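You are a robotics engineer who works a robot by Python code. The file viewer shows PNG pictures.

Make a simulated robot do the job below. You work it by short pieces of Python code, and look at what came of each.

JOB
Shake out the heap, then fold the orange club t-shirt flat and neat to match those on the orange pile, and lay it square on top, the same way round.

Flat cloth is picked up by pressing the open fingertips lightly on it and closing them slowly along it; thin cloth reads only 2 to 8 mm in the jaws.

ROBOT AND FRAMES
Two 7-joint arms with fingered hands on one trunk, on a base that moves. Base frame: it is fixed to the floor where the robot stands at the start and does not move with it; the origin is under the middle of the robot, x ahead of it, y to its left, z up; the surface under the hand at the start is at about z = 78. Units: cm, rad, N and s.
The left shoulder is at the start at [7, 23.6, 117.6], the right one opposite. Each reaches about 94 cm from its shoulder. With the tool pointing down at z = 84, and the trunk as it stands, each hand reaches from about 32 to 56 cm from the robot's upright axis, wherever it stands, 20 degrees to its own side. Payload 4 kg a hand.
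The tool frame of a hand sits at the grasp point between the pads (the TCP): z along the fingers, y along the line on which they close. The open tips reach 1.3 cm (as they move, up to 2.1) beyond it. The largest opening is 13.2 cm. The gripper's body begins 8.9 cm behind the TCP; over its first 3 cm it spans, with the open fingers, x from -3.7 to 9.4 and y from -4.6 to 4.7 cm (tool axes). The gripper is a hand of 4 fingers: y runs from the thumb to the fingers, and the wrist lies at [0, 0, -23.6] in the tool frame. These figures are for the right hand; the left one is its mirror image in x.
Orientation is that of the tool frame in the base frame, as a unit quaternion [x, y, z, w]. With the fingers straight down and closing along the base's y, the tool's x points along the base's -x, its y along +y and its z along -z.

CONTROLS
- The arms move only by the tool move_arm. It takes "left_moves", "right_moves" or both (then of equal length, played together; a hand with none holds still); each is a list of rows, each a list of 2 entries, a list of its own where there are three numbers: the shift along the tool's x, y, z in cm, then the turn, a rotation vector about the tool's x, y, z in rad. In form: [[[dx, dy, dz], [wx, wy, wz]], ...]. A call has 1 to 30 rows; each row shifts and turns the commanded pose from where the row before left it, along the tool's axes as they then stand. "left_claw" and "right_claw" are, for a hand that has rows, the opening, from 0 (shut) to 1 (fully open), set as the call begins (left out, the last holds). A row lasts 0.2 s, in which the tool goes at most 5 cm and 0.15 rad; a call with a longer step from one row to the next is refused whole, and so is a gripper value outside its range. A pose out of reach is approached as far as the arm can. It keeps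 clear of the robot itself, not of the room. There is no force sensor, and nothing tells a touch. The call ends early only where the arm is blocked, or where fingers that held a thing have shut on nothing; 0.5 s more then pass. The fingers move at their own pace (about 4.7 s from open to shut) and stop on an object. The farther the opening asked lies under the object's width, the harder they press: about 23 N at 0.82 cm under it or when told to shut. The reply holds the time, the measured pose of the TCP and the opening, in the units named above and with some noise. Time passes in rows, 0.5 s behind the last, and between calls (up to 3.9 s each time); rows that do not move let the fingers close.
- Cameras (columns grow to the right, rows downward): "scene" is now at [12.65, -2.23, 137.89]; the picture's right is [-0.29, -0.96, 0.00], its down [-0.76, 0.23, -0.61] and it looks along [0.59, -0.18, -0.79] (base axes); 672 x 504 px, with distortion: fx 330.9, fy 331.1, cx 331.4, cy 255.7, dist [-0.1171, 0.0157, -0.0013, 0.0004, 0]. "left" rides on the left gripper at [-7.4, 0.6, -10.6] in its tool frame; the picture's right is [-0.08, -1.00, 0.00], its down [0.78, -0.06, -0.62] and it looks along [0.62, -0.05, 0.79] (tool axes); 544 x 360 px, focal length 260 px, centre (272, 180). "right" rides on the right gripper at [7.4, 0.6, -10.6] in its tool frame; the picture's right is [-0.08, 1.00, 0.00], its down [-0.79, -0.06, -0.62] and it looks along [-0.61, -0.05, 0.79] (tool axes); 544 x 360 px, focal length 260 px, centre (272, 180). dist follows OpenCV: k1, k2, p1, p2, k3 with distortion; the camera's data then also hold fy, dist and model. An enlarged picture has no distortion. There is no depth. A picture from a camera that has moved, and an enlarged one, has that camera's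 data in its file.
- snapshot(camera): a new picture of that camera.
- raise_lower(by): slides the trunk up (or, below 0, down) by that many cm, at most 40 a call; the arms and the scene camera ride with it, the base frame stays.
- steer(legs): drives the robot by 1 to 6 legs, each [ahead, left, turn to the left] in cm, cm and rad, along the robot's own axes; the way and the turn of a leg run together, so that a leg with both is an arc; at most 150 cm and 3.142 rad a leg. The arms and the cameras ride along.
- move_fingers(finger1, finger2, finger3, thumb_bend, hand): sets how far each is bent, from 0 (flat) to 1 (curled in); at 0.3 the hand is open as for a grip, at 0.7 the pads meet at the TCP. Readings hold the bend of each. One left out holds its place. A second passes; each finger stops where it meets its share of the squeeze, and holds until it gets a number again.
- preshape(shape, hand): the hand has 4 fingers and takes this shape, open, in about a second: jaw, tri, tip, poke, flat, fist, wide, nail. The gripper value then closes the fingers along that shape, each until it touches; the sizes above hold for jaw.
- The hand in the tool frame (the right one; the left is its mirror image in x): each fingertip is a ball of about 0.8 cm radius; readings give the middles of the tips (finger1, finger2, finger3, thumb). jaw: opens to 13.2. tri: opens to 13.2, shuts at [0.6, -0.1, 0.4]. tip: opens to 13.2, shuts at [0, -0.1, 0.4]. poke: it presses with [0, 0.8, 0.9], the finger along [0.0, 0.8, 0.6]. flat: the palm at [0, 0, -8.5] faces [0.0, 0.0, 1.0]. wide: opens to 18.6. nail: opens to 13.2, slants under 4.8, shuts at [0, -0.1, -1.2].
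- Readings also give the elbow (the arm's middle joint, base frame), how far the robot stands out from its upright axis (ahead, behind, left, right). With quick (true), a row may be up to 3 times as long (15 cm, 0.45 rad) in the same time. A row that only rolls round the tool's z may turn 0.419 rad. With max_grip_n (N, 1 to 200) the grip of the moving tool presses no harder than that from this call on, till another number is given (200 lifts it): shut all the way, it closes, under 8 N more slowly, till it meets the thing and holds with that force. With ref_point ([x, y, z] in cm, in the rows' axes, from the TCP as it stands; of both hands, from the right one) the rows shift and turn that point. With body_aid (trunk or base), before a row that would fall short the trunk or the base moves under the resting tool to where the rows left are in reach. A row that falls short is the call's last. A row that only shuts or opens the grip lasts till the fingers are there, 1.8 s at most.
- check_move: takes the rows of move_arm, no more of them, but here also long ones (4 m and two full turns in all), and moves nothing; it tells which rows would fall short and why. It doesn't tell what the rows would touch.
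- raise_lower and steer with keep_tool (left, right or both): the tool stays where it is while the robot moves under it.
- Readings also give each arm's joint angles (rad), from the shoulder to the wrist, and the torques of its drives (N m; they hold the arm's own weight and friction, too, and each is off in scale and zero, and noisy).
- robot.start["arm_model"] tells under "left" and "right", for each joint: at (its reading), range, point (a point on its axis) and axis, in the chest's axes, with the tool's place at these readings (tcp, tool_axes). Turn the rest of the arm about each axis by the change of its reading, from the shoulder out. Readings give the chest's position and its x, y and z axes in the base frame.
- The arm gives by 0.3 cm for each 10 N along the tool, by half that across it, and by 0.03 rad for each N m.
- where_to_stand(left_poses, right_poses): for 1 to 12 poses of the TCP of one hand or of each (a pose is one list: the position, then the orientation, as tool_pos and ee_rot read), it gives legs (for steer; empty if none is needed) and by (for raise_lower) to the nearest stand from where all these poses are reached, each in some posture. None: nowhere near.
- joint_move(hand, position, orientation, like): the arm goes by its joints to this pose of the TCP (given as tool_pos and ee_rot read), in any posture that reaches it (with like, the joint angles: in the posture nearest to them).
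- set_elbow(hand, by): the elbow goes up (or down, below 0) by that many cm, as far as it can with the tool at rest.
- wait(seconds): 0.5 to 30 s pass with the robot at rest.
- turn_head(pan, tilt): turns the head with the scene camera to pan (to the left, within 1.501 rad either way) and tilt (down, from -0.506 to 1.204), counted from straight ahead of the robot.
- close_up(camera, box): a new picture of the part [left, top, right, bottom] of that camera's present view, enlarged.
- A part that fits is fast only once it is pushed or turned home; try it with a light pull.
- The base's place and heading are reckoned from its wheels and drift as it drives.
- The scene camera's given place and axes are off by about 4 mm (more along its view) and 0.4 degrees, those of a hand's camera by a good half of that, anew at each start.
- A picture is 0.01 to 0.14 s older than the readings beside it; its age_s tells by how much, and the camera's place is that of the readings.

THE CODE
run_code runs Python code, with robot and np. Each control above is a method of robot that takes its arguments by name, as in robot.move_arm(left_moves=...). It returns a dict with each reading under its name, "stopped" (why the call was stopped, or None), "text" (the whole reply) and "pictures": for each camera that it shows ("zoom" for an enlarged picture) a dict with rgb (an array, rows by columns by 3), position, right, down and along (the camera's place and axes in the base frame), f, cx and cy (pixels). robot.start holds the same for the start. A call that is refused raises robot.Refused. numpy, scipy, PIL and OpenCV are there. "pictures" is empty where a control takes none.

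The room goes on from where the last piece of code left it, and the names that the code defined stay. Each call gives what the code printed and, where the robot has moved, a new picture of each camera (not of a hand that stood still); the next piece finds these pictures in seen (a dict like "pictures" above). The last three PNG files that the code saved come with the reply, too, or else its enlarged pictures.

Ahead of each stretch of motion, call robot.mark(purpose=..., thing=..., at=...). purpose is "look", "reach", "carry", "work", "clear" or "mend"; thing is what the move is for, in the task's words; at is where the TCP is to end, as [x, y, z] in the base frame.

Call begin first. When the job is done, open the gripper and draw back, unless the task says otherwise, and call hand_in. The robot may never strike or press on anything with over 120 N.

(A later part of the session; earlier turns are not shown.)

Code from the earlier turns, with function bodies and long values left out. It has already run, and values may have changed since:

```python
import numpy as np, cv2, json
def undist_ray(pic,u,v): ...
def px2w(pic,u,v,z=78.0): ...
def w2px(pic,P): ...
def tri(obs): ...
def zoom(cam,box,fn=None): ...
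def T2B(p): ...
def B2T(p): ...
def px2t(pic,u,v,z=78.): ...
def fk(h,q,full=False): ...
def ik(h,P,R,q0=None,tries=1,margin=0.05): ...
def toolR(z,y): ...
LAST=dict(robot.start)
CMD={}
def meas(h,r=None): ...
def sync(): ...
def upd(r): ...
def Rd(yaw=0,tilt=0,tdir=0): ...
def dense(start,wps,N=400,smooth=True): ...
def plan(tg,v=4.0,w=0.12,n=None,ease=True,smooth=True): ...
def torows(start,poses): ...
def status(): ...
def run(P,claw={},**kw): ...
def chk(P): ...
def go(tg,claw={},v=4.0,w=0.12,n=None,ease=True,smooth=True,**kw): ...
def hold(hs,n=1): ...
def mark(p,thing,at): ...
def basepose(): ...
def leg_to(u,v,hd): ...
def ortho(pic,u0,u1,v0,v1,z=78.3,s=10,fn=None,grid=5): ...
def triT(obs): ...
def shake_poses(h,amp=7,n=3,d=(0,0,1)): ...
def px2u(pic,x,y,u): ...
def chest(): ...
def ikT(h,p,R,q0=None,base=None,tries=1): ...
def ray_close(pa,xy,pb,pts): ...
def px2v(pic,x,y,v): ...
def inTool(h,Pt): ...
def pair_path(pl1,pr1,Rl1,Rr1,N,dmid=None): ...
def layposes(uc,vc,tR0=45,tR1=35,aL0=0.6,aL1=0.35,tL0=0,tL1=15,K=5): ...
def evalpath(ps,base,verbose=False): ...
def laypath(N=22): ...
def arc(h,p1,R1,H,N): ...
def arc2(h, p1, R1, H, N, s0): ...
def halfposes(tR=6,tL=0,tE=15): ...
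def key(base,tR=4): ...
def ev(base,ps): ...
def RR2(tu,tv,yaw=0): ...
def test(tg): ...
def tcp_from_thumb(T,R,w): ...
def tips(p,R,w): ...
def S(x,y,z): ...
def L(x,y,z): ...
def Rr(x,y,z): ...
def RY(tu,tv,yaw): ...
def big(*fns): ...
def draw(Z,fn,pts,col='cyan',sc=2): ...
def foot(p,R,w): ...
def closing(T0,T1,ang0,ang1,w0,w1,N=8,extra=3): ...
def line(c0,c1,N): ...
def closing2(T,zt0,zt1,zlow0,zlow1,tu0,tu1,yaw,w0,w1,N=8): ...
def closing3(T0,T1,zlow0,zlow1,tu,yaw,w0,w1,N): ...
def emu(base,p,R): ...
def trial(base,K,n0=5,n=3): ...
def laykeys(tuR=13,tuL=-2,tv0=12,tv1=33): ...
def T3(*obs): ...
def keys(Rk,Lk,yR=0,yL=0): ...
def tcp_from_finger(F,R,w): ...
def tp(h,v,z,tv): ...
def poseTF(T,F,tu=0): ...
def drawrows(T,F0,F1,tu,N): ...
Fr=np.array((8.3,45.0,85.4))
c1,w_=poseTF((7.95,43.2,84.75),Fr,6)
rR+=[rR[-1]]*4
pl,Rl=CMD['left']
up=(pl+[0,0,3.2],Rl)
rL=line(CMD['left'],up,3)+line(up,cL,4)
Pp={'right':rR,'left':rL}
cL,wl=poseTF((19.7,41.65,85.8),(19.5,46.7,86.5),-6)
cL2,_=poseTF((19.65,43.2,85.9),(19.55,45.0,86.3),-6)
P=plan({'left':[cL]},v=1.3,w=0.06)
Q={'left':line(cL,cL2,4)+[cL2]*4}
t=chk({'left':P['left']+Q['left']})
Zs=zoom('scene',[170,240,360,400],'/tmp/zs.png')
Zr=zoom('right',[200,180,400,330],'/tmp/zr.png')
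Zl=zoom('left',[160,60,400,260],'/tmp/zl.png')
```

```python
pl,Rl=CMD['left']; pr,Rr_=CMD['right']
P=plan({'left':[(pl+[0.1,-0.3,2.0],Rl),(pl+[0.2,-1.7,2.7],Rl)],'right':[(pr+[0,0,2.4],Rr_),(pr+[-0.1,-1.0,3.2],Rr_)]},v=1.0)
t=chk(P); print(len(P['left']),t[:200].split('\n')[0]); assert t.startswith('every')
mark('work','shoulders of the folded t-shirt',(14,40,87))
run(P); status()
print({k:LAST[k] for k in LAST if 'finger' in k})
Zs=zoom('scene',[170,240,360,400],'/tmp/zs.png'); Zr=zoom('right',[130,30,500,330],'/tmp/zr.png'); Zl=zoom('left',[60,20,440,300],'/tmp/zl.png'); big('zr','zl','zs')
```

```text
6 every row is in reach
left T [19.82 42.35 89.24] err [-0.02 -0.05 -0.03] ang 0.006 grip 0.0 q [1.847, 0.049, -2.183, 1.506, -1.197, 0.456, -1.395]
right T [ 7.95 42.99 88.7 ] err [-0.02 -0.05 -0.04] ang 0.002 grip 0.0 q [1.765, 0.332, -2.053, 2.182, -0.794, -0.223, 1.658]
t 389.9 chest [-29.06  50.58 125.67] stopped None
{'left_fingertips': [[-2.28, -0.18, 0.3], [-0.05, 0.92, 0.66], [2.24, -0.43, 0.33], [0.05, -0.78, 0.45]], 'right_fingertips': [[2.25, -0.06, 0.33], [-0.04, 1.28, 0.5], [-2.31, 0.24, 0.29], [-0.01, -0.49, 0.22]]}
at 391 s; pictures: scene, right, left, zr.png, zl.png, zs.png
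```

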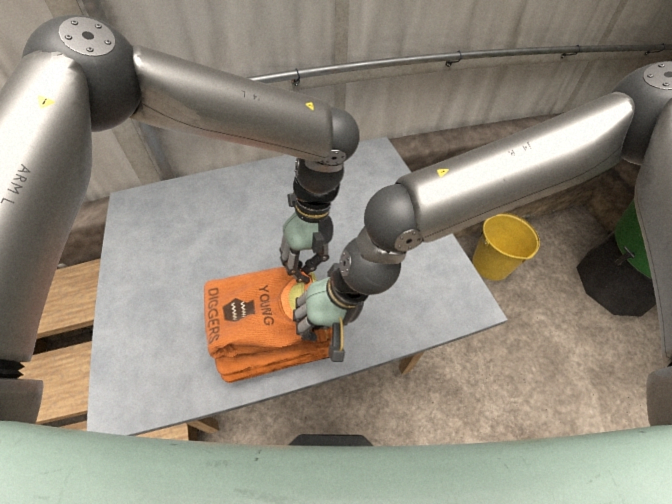

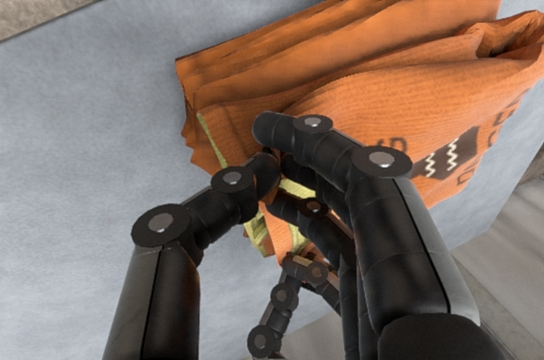

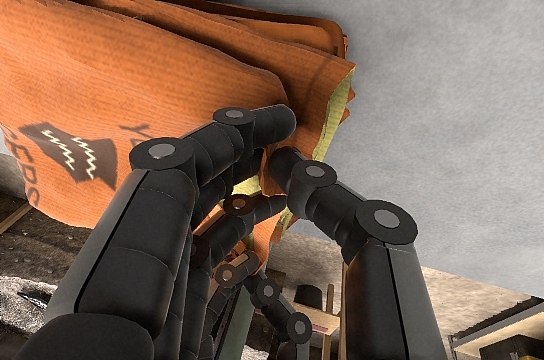

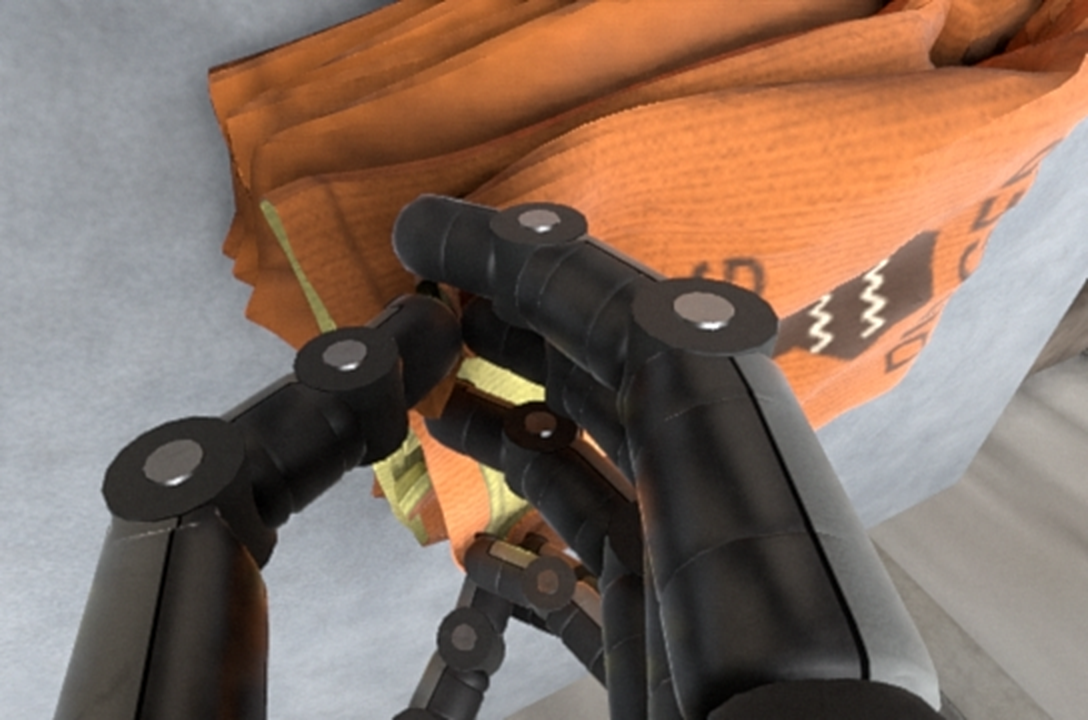

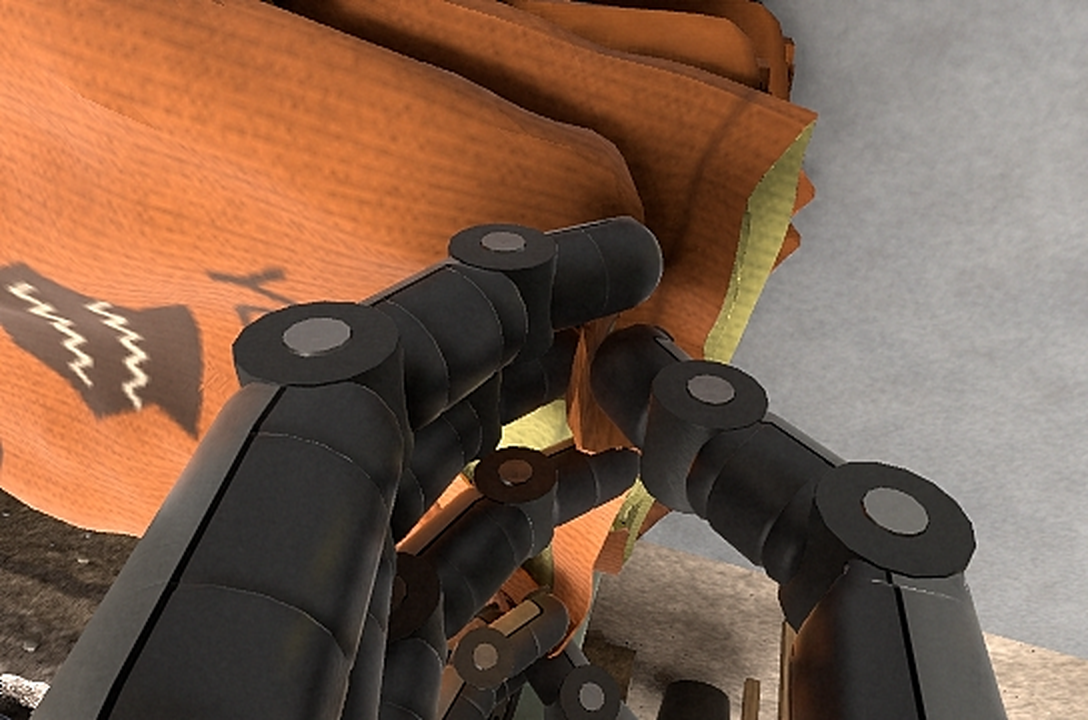

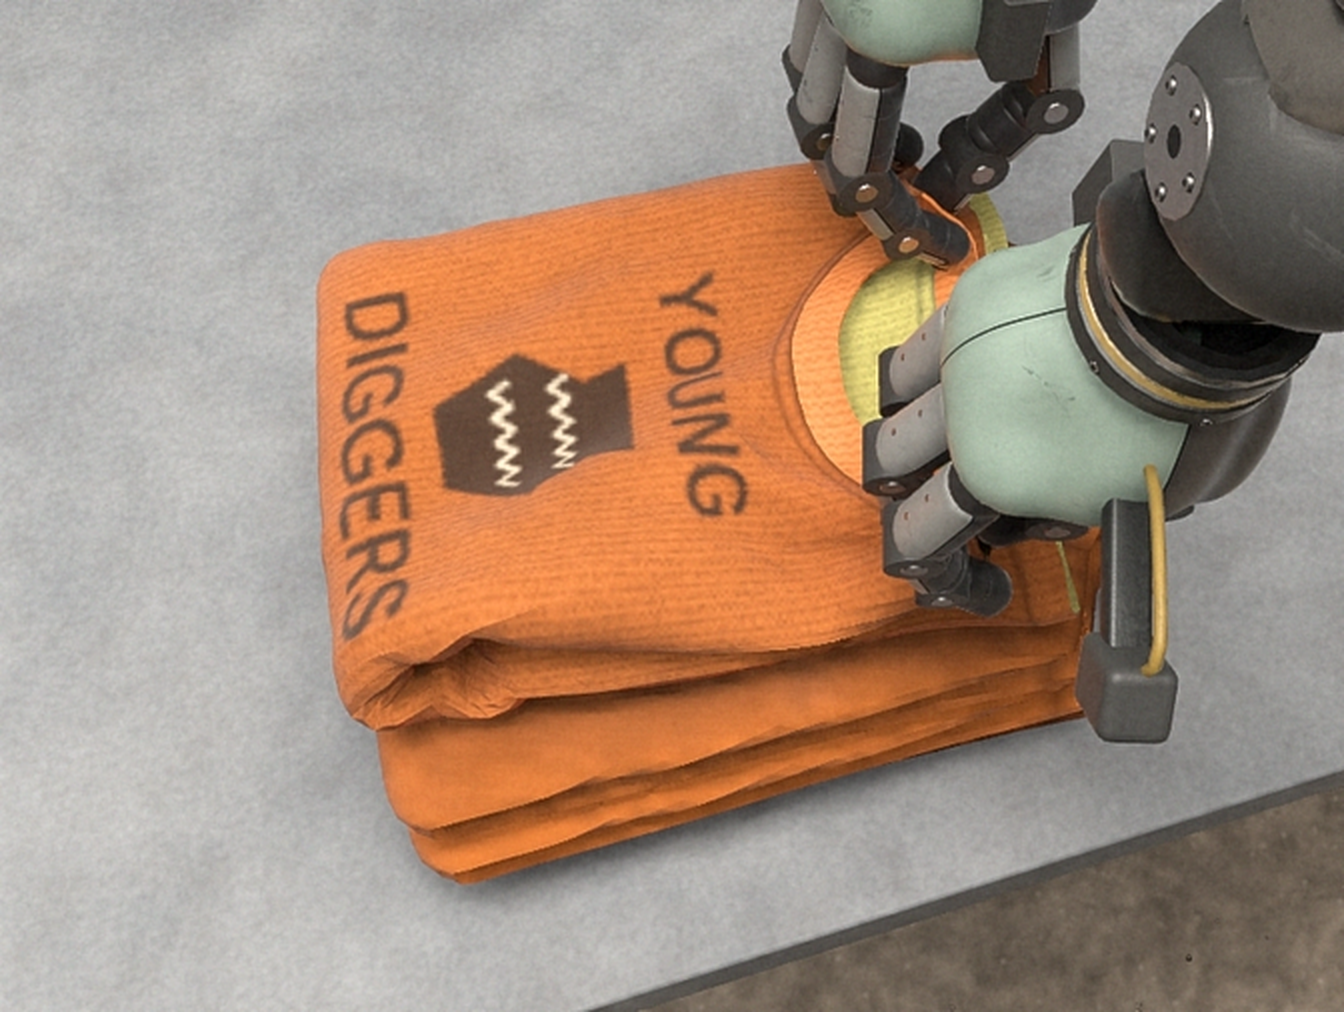

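```python
pl,Rl=CMD['left']; pr,Rr_=CMD['right']
for h in('left','right'): R=CMD[h][1]; print(h,np.degrees(np.arctan2(R[0,2],-R[2,2])),np.degrees(np.arctan2(R[1,2],-R[2,2])),np.degrees(np.arctan2(-R[0,1],R[1,1])))
P=plan({'left':[((20.0,39.4,88.4),RY(-6,14,0))],'right':[((7.8,40.2,88.0),RY(6,22,-5))]},v=0.9)
t=chk(P); print(len(P['left']),t[:200].split('\n')[0]); assert t.startswith('every')
run(P); status()
Zs=zoom('scene',[170,240,360,400],'/tmp/zs.png'); Zr=zoom('right',[130,0,544,300],'/tmp/zr.png'); Zl=zoom('left',[0,0,440,300],'/tmp/zl.png'); big('zr','zl','zs')
```

```text
left -6.9616356900564496 12.157898421867952 3.1798301198641723
right 10.25133294985367 18.053127940763094 -11.00354085174954
6 every row is in reach
left T [20.   39.3  88.36] err [ 0.   -0.1  -0.04] ang 0.005 grip 0.0 q [1.82, -0.073, -2.215, 1.372, -1.204, 0.501, -1.485]
right T [ 7.81 40.05 88.  ] err [ 0.01 -0.15  0.  ] ang 0.001 grip 0.0 q [1.749, 0.466, -2.098, 2.175, -0.716, -0.154, 1.363]
t 392.3 chest [-29.09  50.56 125.67] stopped None
at 394 s; pictures: scene, right, left, zr.png, zl.png, zs.png
```

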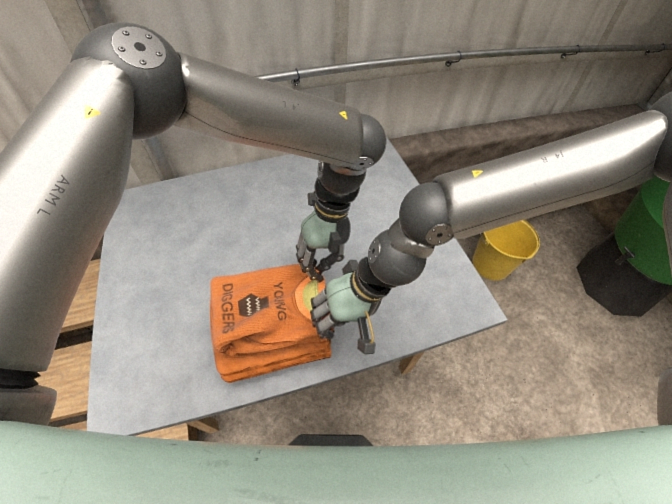

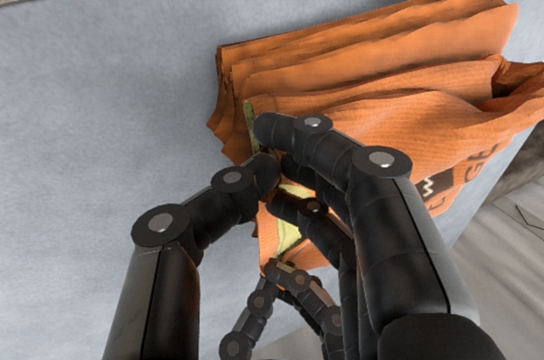

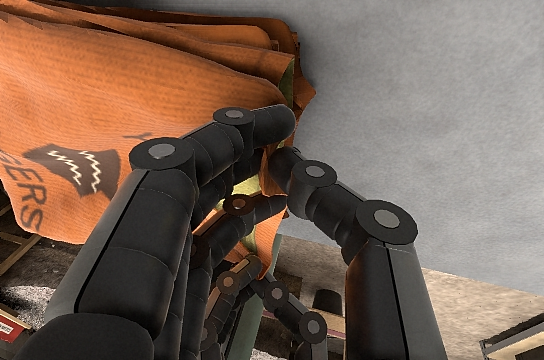

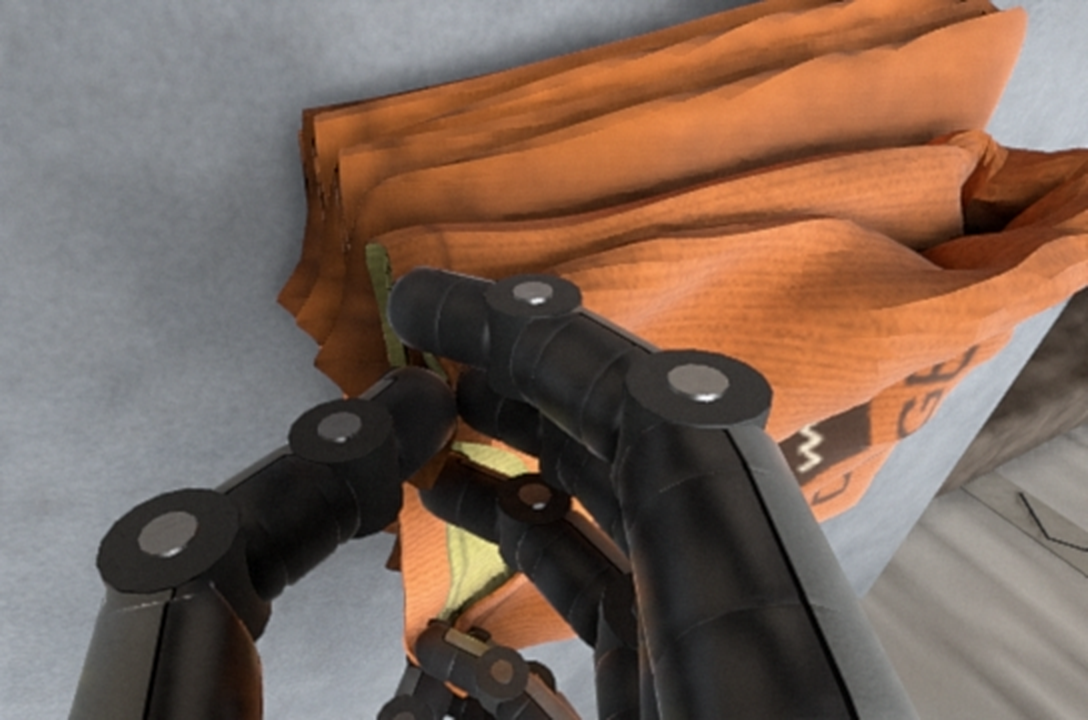

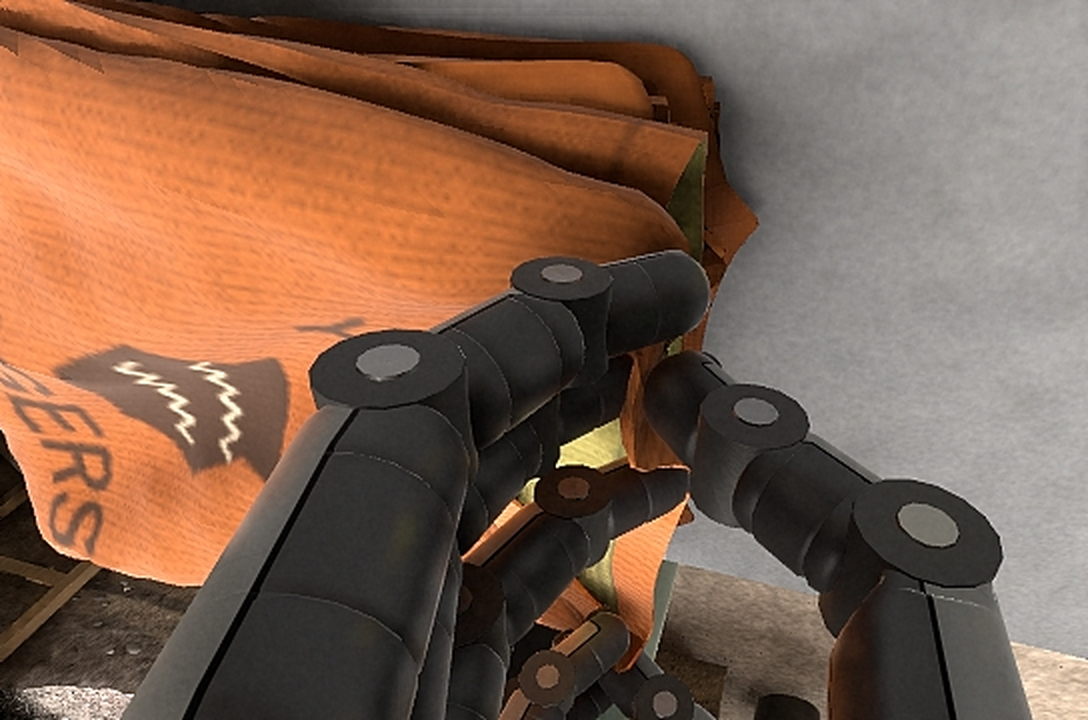

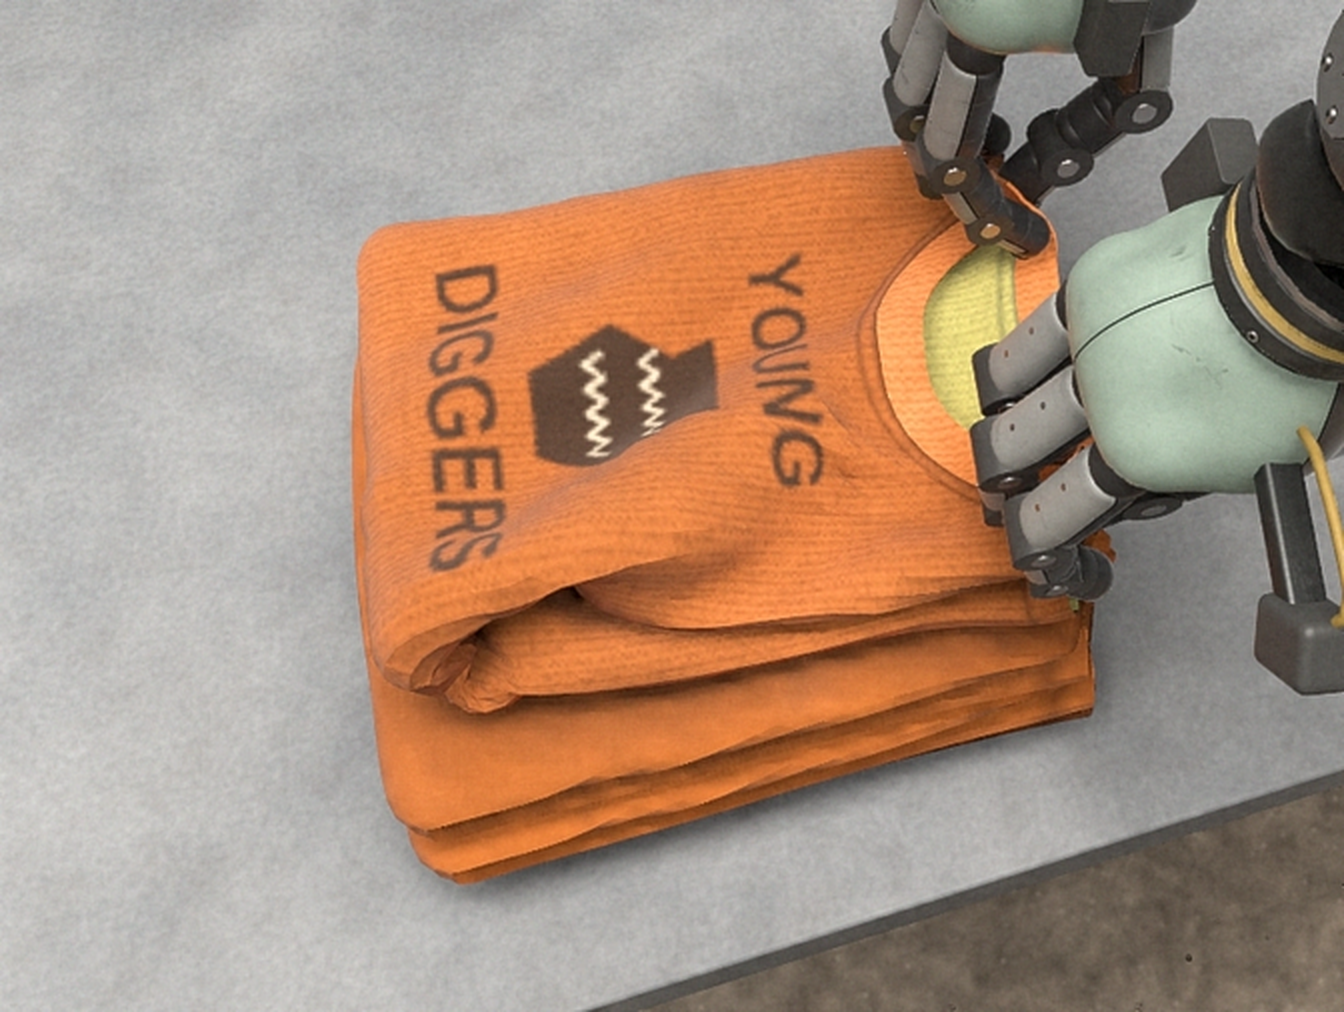

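```python
Z1=zoom('scene',[205,320,270,370],'/tmp/z1.png'); Z2=zoom('right',[420,20,544,170],'/tmp/z2.png'); big('z1','z2')
o=ortho(Zs,0,32,34,70,z=86.5,s=30,fn='/tmp/o1.png')
print('kink',T3((Zs,578,592),(Zr,935,262)),'hem kink',T3((Zs,480,710),(Zr,975,133)),'edge',T3((Zs,680,628),(Zr,820,220)))
print('vase',T3((Zs,715,340),(Zl,288,365)),T3((Zs,528,375),(Zl,58,372)),'S',T3((Zs,440,565),(Zl,65,540)))
```

```text
kink (array([ 9.7, 55.5, 87.3]), array([0.4, 0.4])) hem kink (array([ 8. , 59.5, 84.5]), array([0.37, 0.37])) edge (array([ 8.5, 52.9, 85.3]), array([0.39, 0.39]))
vase (array([17. , 50.1, 86.7]), array([0.02, 0.02])) (array([16.6, 56.1, 88.5]), array([0.12, 0.12])) S (array([ 9.9, 59. , 90.2]), array([0.03, 0.03]))
at 399 s; pictures: z1.png, z2.png, o1.png
```

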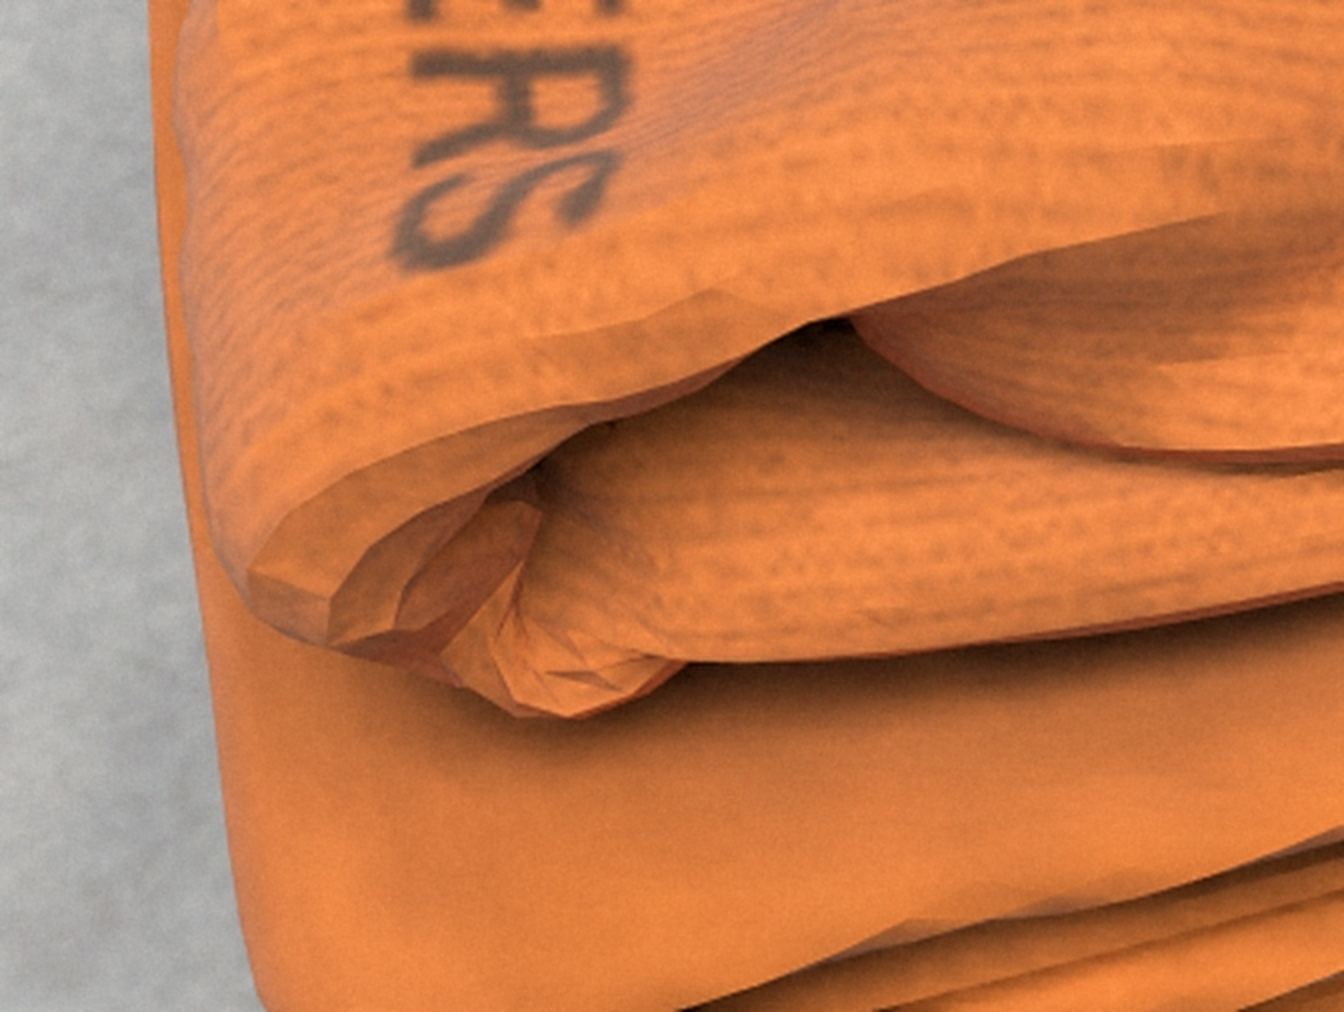

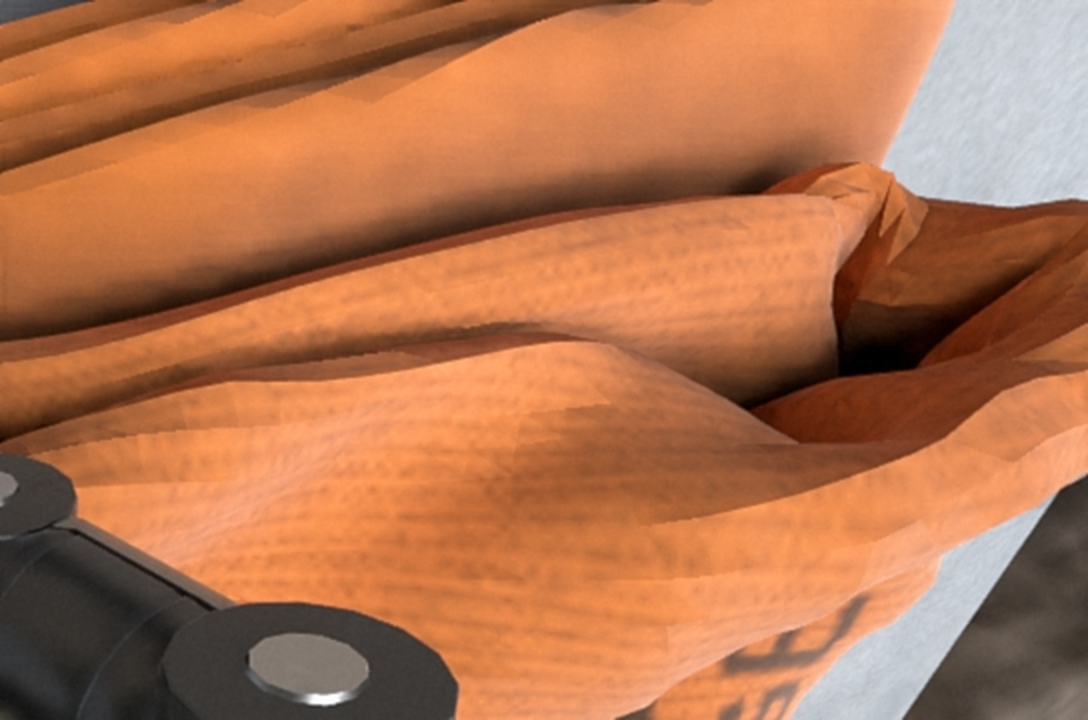

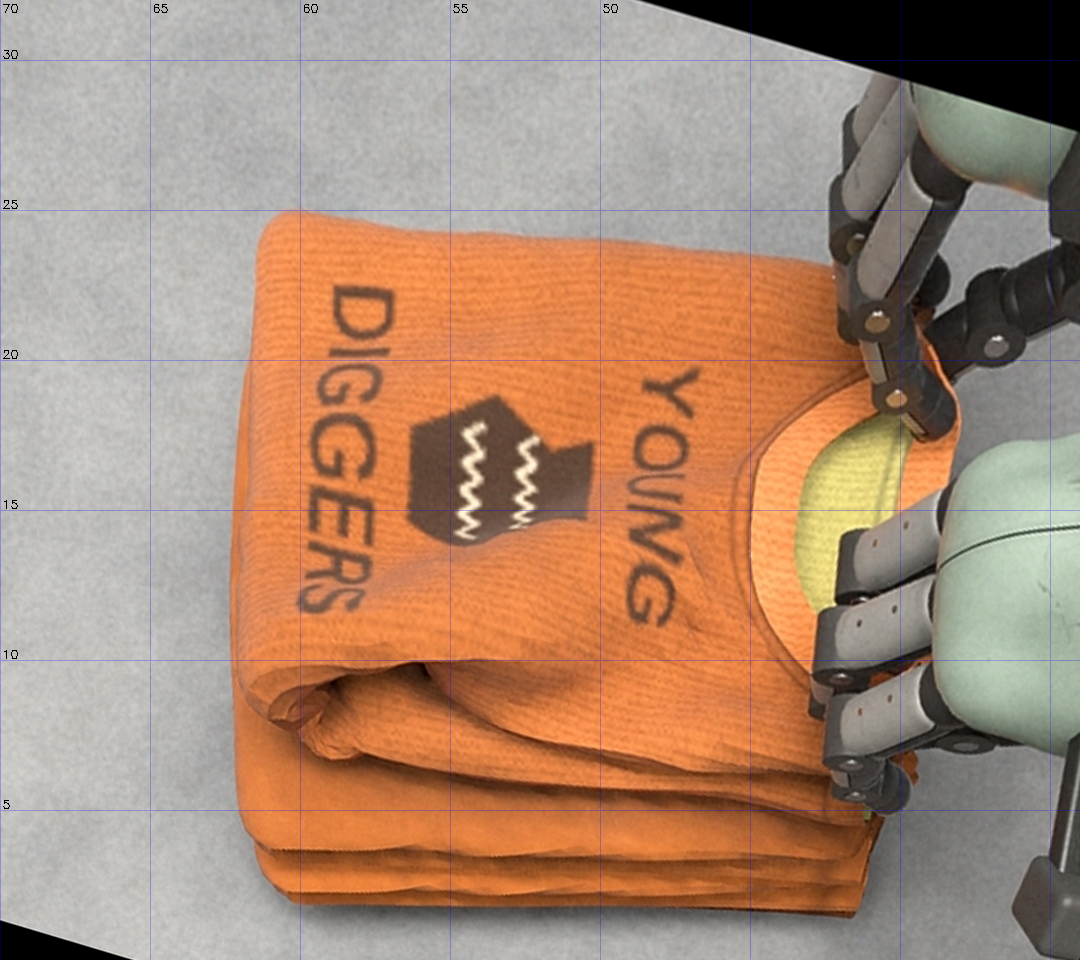

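```python
cL=(np.array((20.0,39.8,86.5)),RY(-5,19,0)); cR=(np.array((7.9,40.5,86.0)),RY(6,24,-5))
P=plan({'left':[cL],'right':[cR]},v=0.9)
Fl=cL[0]+cL[1]@np.array([0,0.9,0.55]); 
c2=(tcp_from_finger(Fl+[0,0.3,0.25],cL[1],2.4),RY(-5,17,0)); c3=(c2[0]+[0,-0.3,3.5],RY(-4,10,0))
Q={'left':line(cL,c2,5)+line(c2,c3,4)}
t=chk({'left':P['left']+Q['left'],'right':P['right']+[cR]*9}); print(len(P['left']),t[:200].split('\n')[0]); assert t.startswith('every')
run(P)
mark('clear','collar of the folded t-shirt',c3[0])
run(Q,claw={'left':2.4/13.2}); status()
Zs=zoom('scene',[170,240,360,400],'/tmp/zs.png'); Zr=zoom('right',[130,0,544,300],'/tmp/zr.png'); Zl=zoom('left',[0,0,440,300],'/tmp/zl.png'); big('zr','zl','zs')
```

```text
5 every row is in reach
left T [19.99 38.81 89.91] err [0.03 0.02 0.06] ang 0.006 grip 2.48 q [1.855, -0.01, -2.162, 1.468, -1.178, 0.435, -1.435]
right T [ 7.93 40.48 86.01] err [ 0.03 -0.02  0.01] ang 0.007 grip 0.0 q [1.698, 0.469, -2.128, 2.145, -0.653, -0.182, 1.306]
t 408.5 chest [-29.1   50.58 125.65] stopped None
at 409 s; pictures: scene, right, left, zr.png, zl.png, zs.png
```

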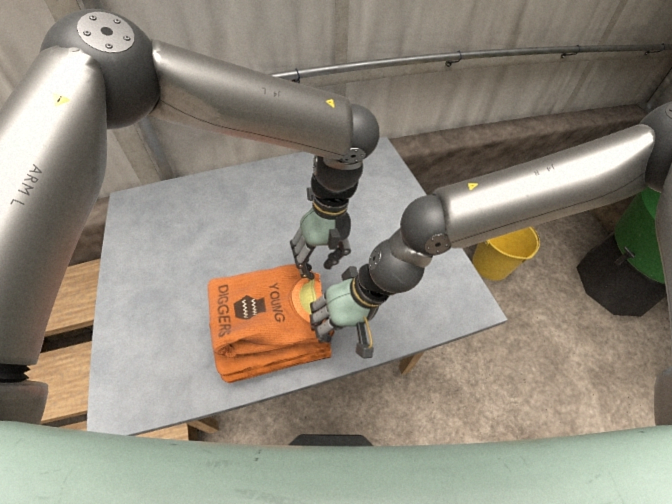

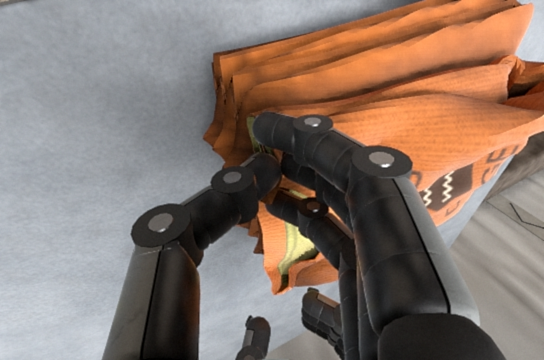

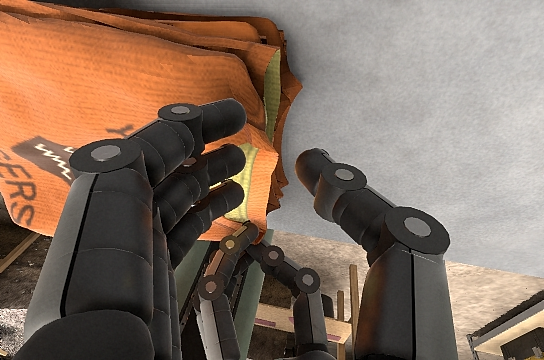

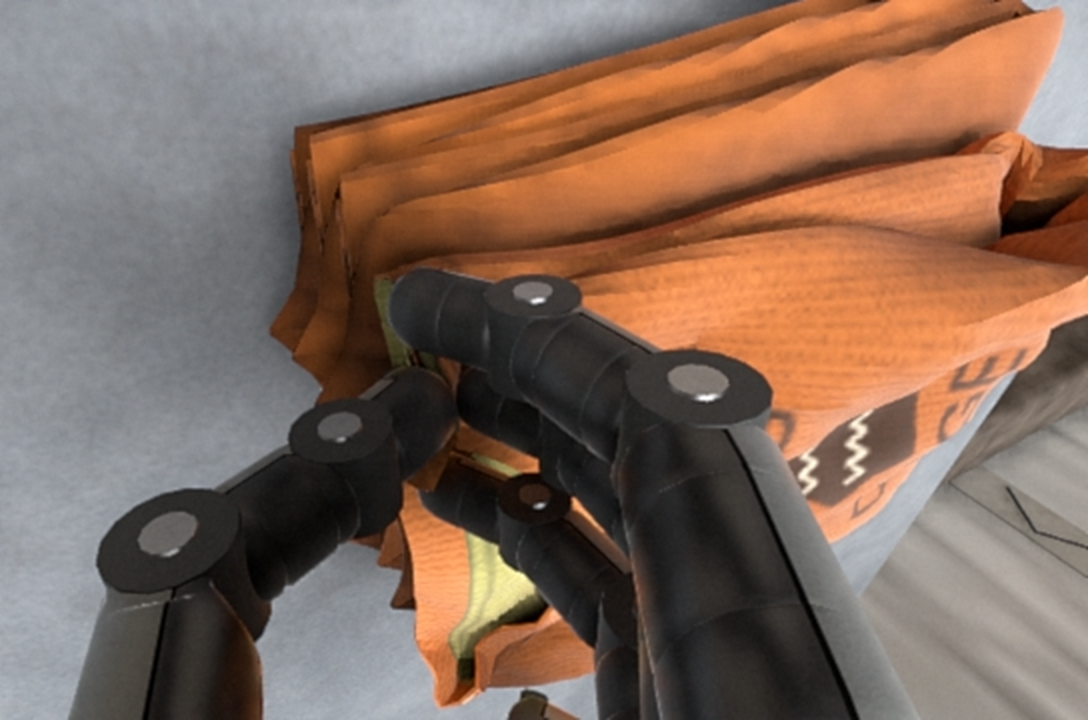

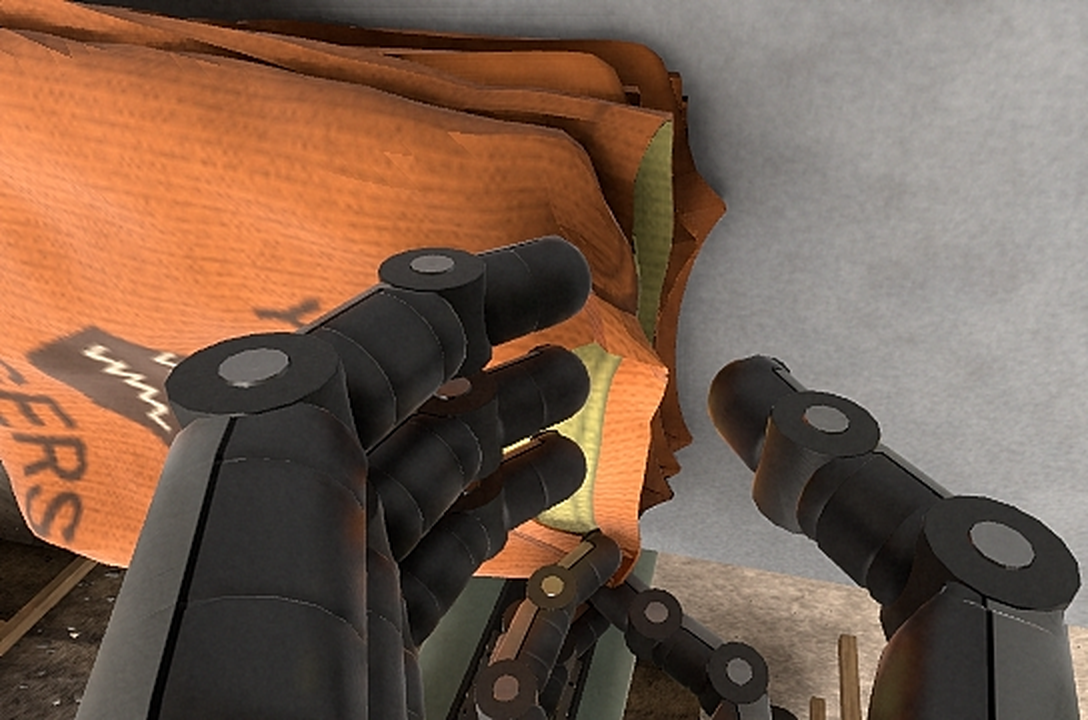

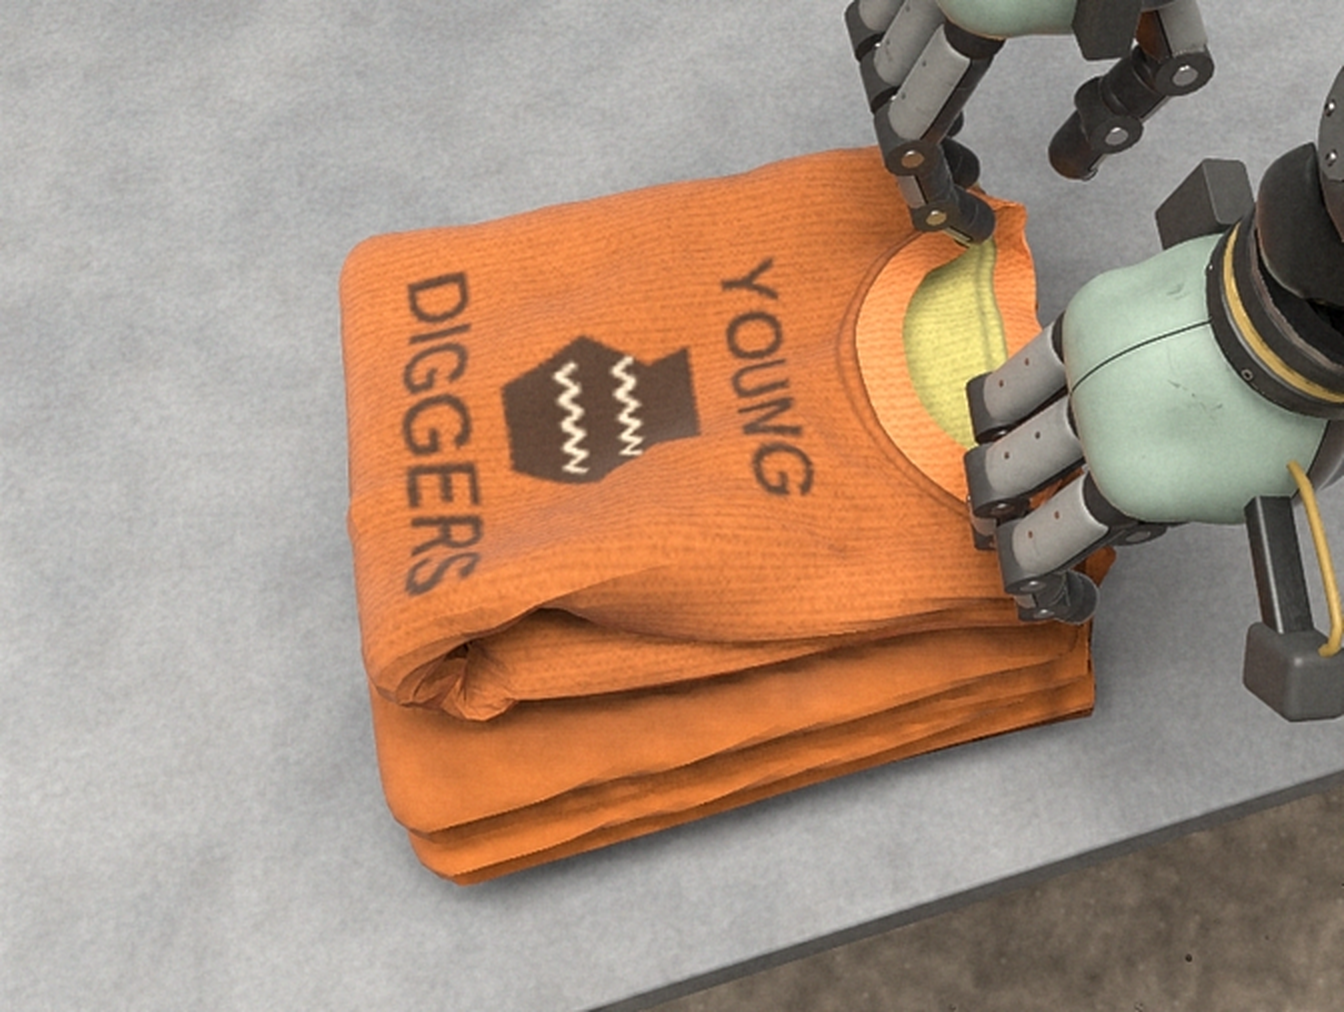

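```python
print('kink C',T3((Zs,560,607),(Zr,1003,245)),'kink A',T3((Zs,490,718),(Zr,1010,135)))
print('vase',T3((Zs,690,348),(Zl,205,345)),T3((Zs,503,388),(Zl,27,355)),'S',T3((Zs,412,590),(Zl,45,535)),'D',S(410,282,87))
print('far collar tip',T3((Zs,1022,203),(Zl,665,372),(Zr,440,705)),'far shoulder',L(565,130,86),'hem corner',L(672,120,84.5))
Z3=zoom('left',[0,150,110,290],'/tmp/z3.png'); Z2=zoom('right',[430,20,544,170],'/tmp/z2.png'); Z1=zoom('scene',[205,320,270,370],'/tmp/z1.png'); big('z2','z3')
for z in (86,87,88,89): print(z,S(385,695,z),S(365,655,z),S(470,612,z))
```

```text
kink C (array([ 9.2, 56.3, 87.1]), array([0.12, 0.12])) kink A (array([ 7.7, 59.3, 84.4]), array([0.36, 0.36]))
vase (array([17.1, 51.4, 87.4]), array([0.59, 0.59])) (array([16.5, 57. , 88.3]), array([0.18, 0.18])) S (array([ 9.5, 59.9, 89.9]), array([0.1, 0.1])) D [22.1 59.7 87. ]
far collar tip (array([18.9, 38.8, 87.4]), array([0.15, 0.07, 0.21])) far shoulder [23.8 41.7 86. ] hem corner [23.8 39.6 84.5]
86 [ 8.3 62.  86. ] [ 9.7 62.5 86. ] [10.2 59.2 86. ]
87 [ 7.8 61.7 87. ] [ 9.3 62.2 87. ] [ 9.7 59.  87. ]
88 [ 7.4 61.5 88. ] [ 8.8 61.9 88. ] [ 9.3 58.8 88. ]
89 [ 7.  61.2 89. ] [ 8.4 61.7 89. ] [ 8.8 58.6 89. ]
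at 409 s; pictures: z1.png, z2.png, z3.png
```

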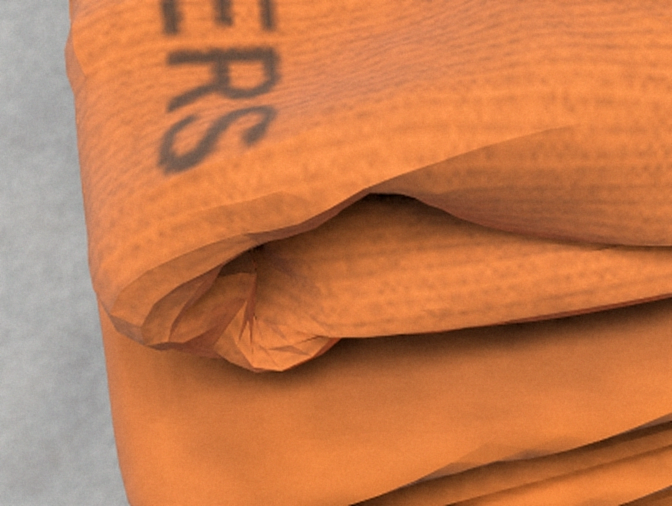

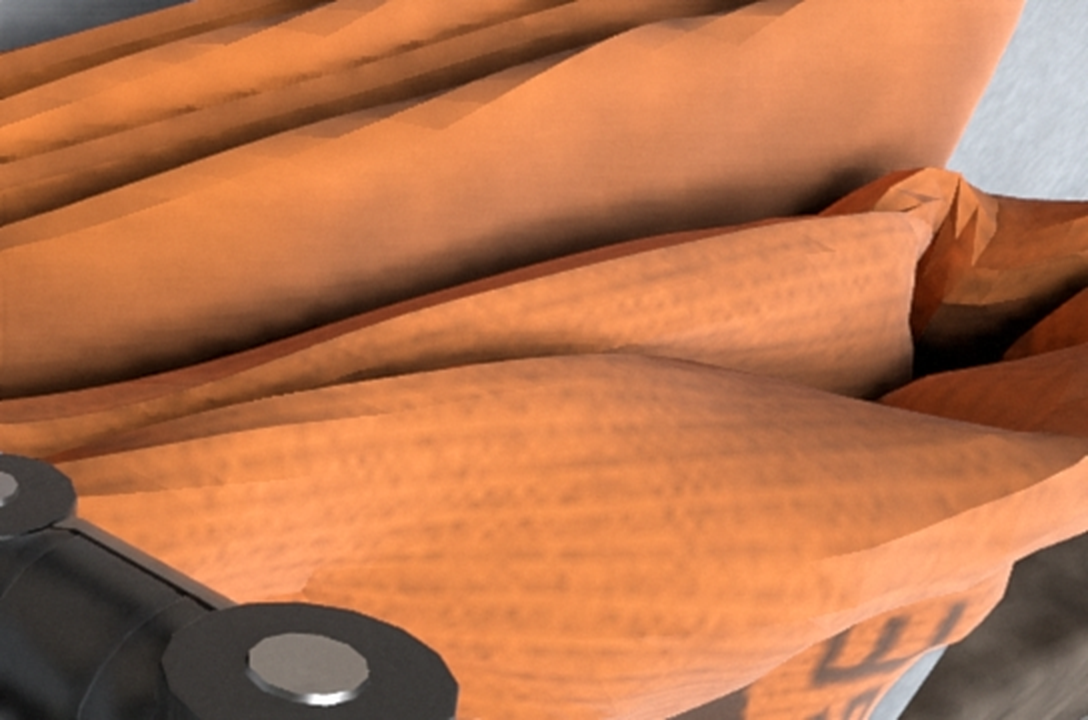

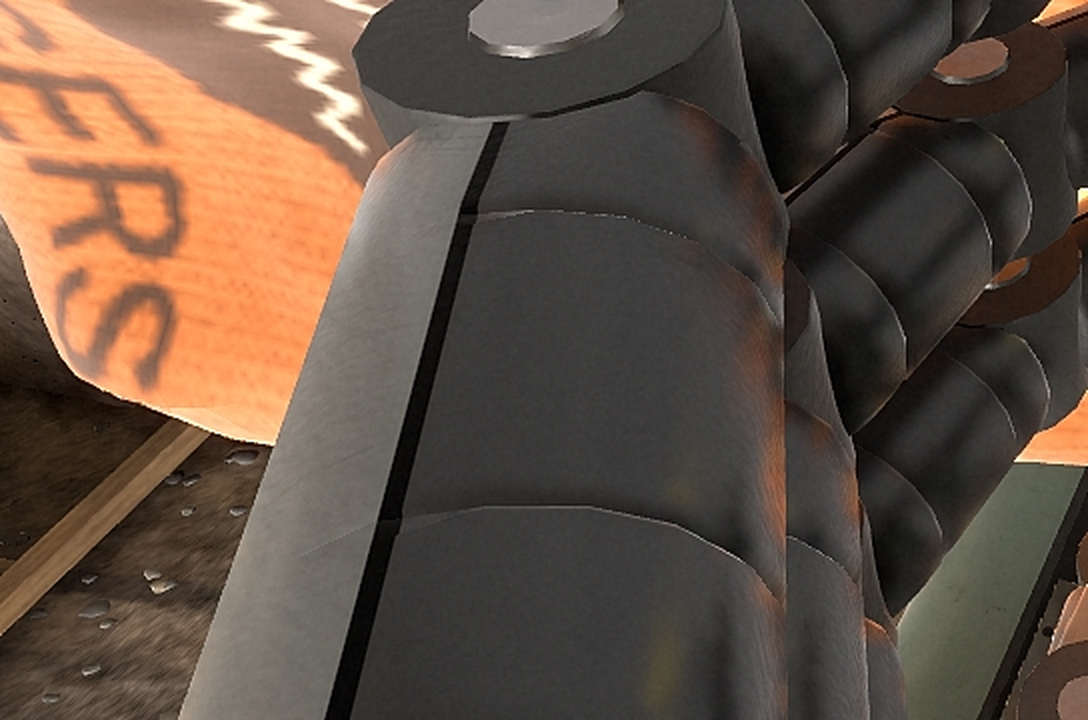

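```python
cH,wl=poseTF((10.2,55.7,91.3),(10.2,59.8,91.3),0); cP,_=poseTF((10.0,55.9,86.1),(10.0,60.0,85.9),0); print(wl,cH[0],cP[0])
P=plan({'left':[((18,43,93),RY(-3,7,0)),((12,54,93.6),RY(-1,2,0)),cH,cP]},v=2.6)
t=chk(P); print(len(P['left']),t[:200].split('\n')[0]); assert t.startswith('every')
mark('work','near fold corner of the t-shirt',cP[0])
run(P); status()
Zs=zoom('scene',[170,240,360,400],'/tmp/zs.png'); Zr=zoom('right',[330,0,544,200],'/tmp/zr.png'); Zl=zoom('left',[100,40,440,300],'/tmp/zl.png'); big('zr','zl','zs')
```

```text
2.3499999999999943 [10.2  57.84 91.76] [10.   58.07 86.45]
13 every row is in reach
left T [10.   58.01 86.44] err [-0.   -0.06 -0.01] ang 0.001 grip 2.45 q [1.782, 0.75, -2.143, 2.347, -1.105, -0.194, -1.344]
right T [ 7.95 40.59 85.97] err [ 0.05  0.09 -0.03] ang 0.006 grip 0.0 q [1.7, 0.468, -2.128, 2.143, -0.653, -0.18, 1.307]
t 412.3 chest [-29.13  50.64 125.59] stopped None
at 414 s; pictures: scene, left, zr.png, zl.png, zs.png
```

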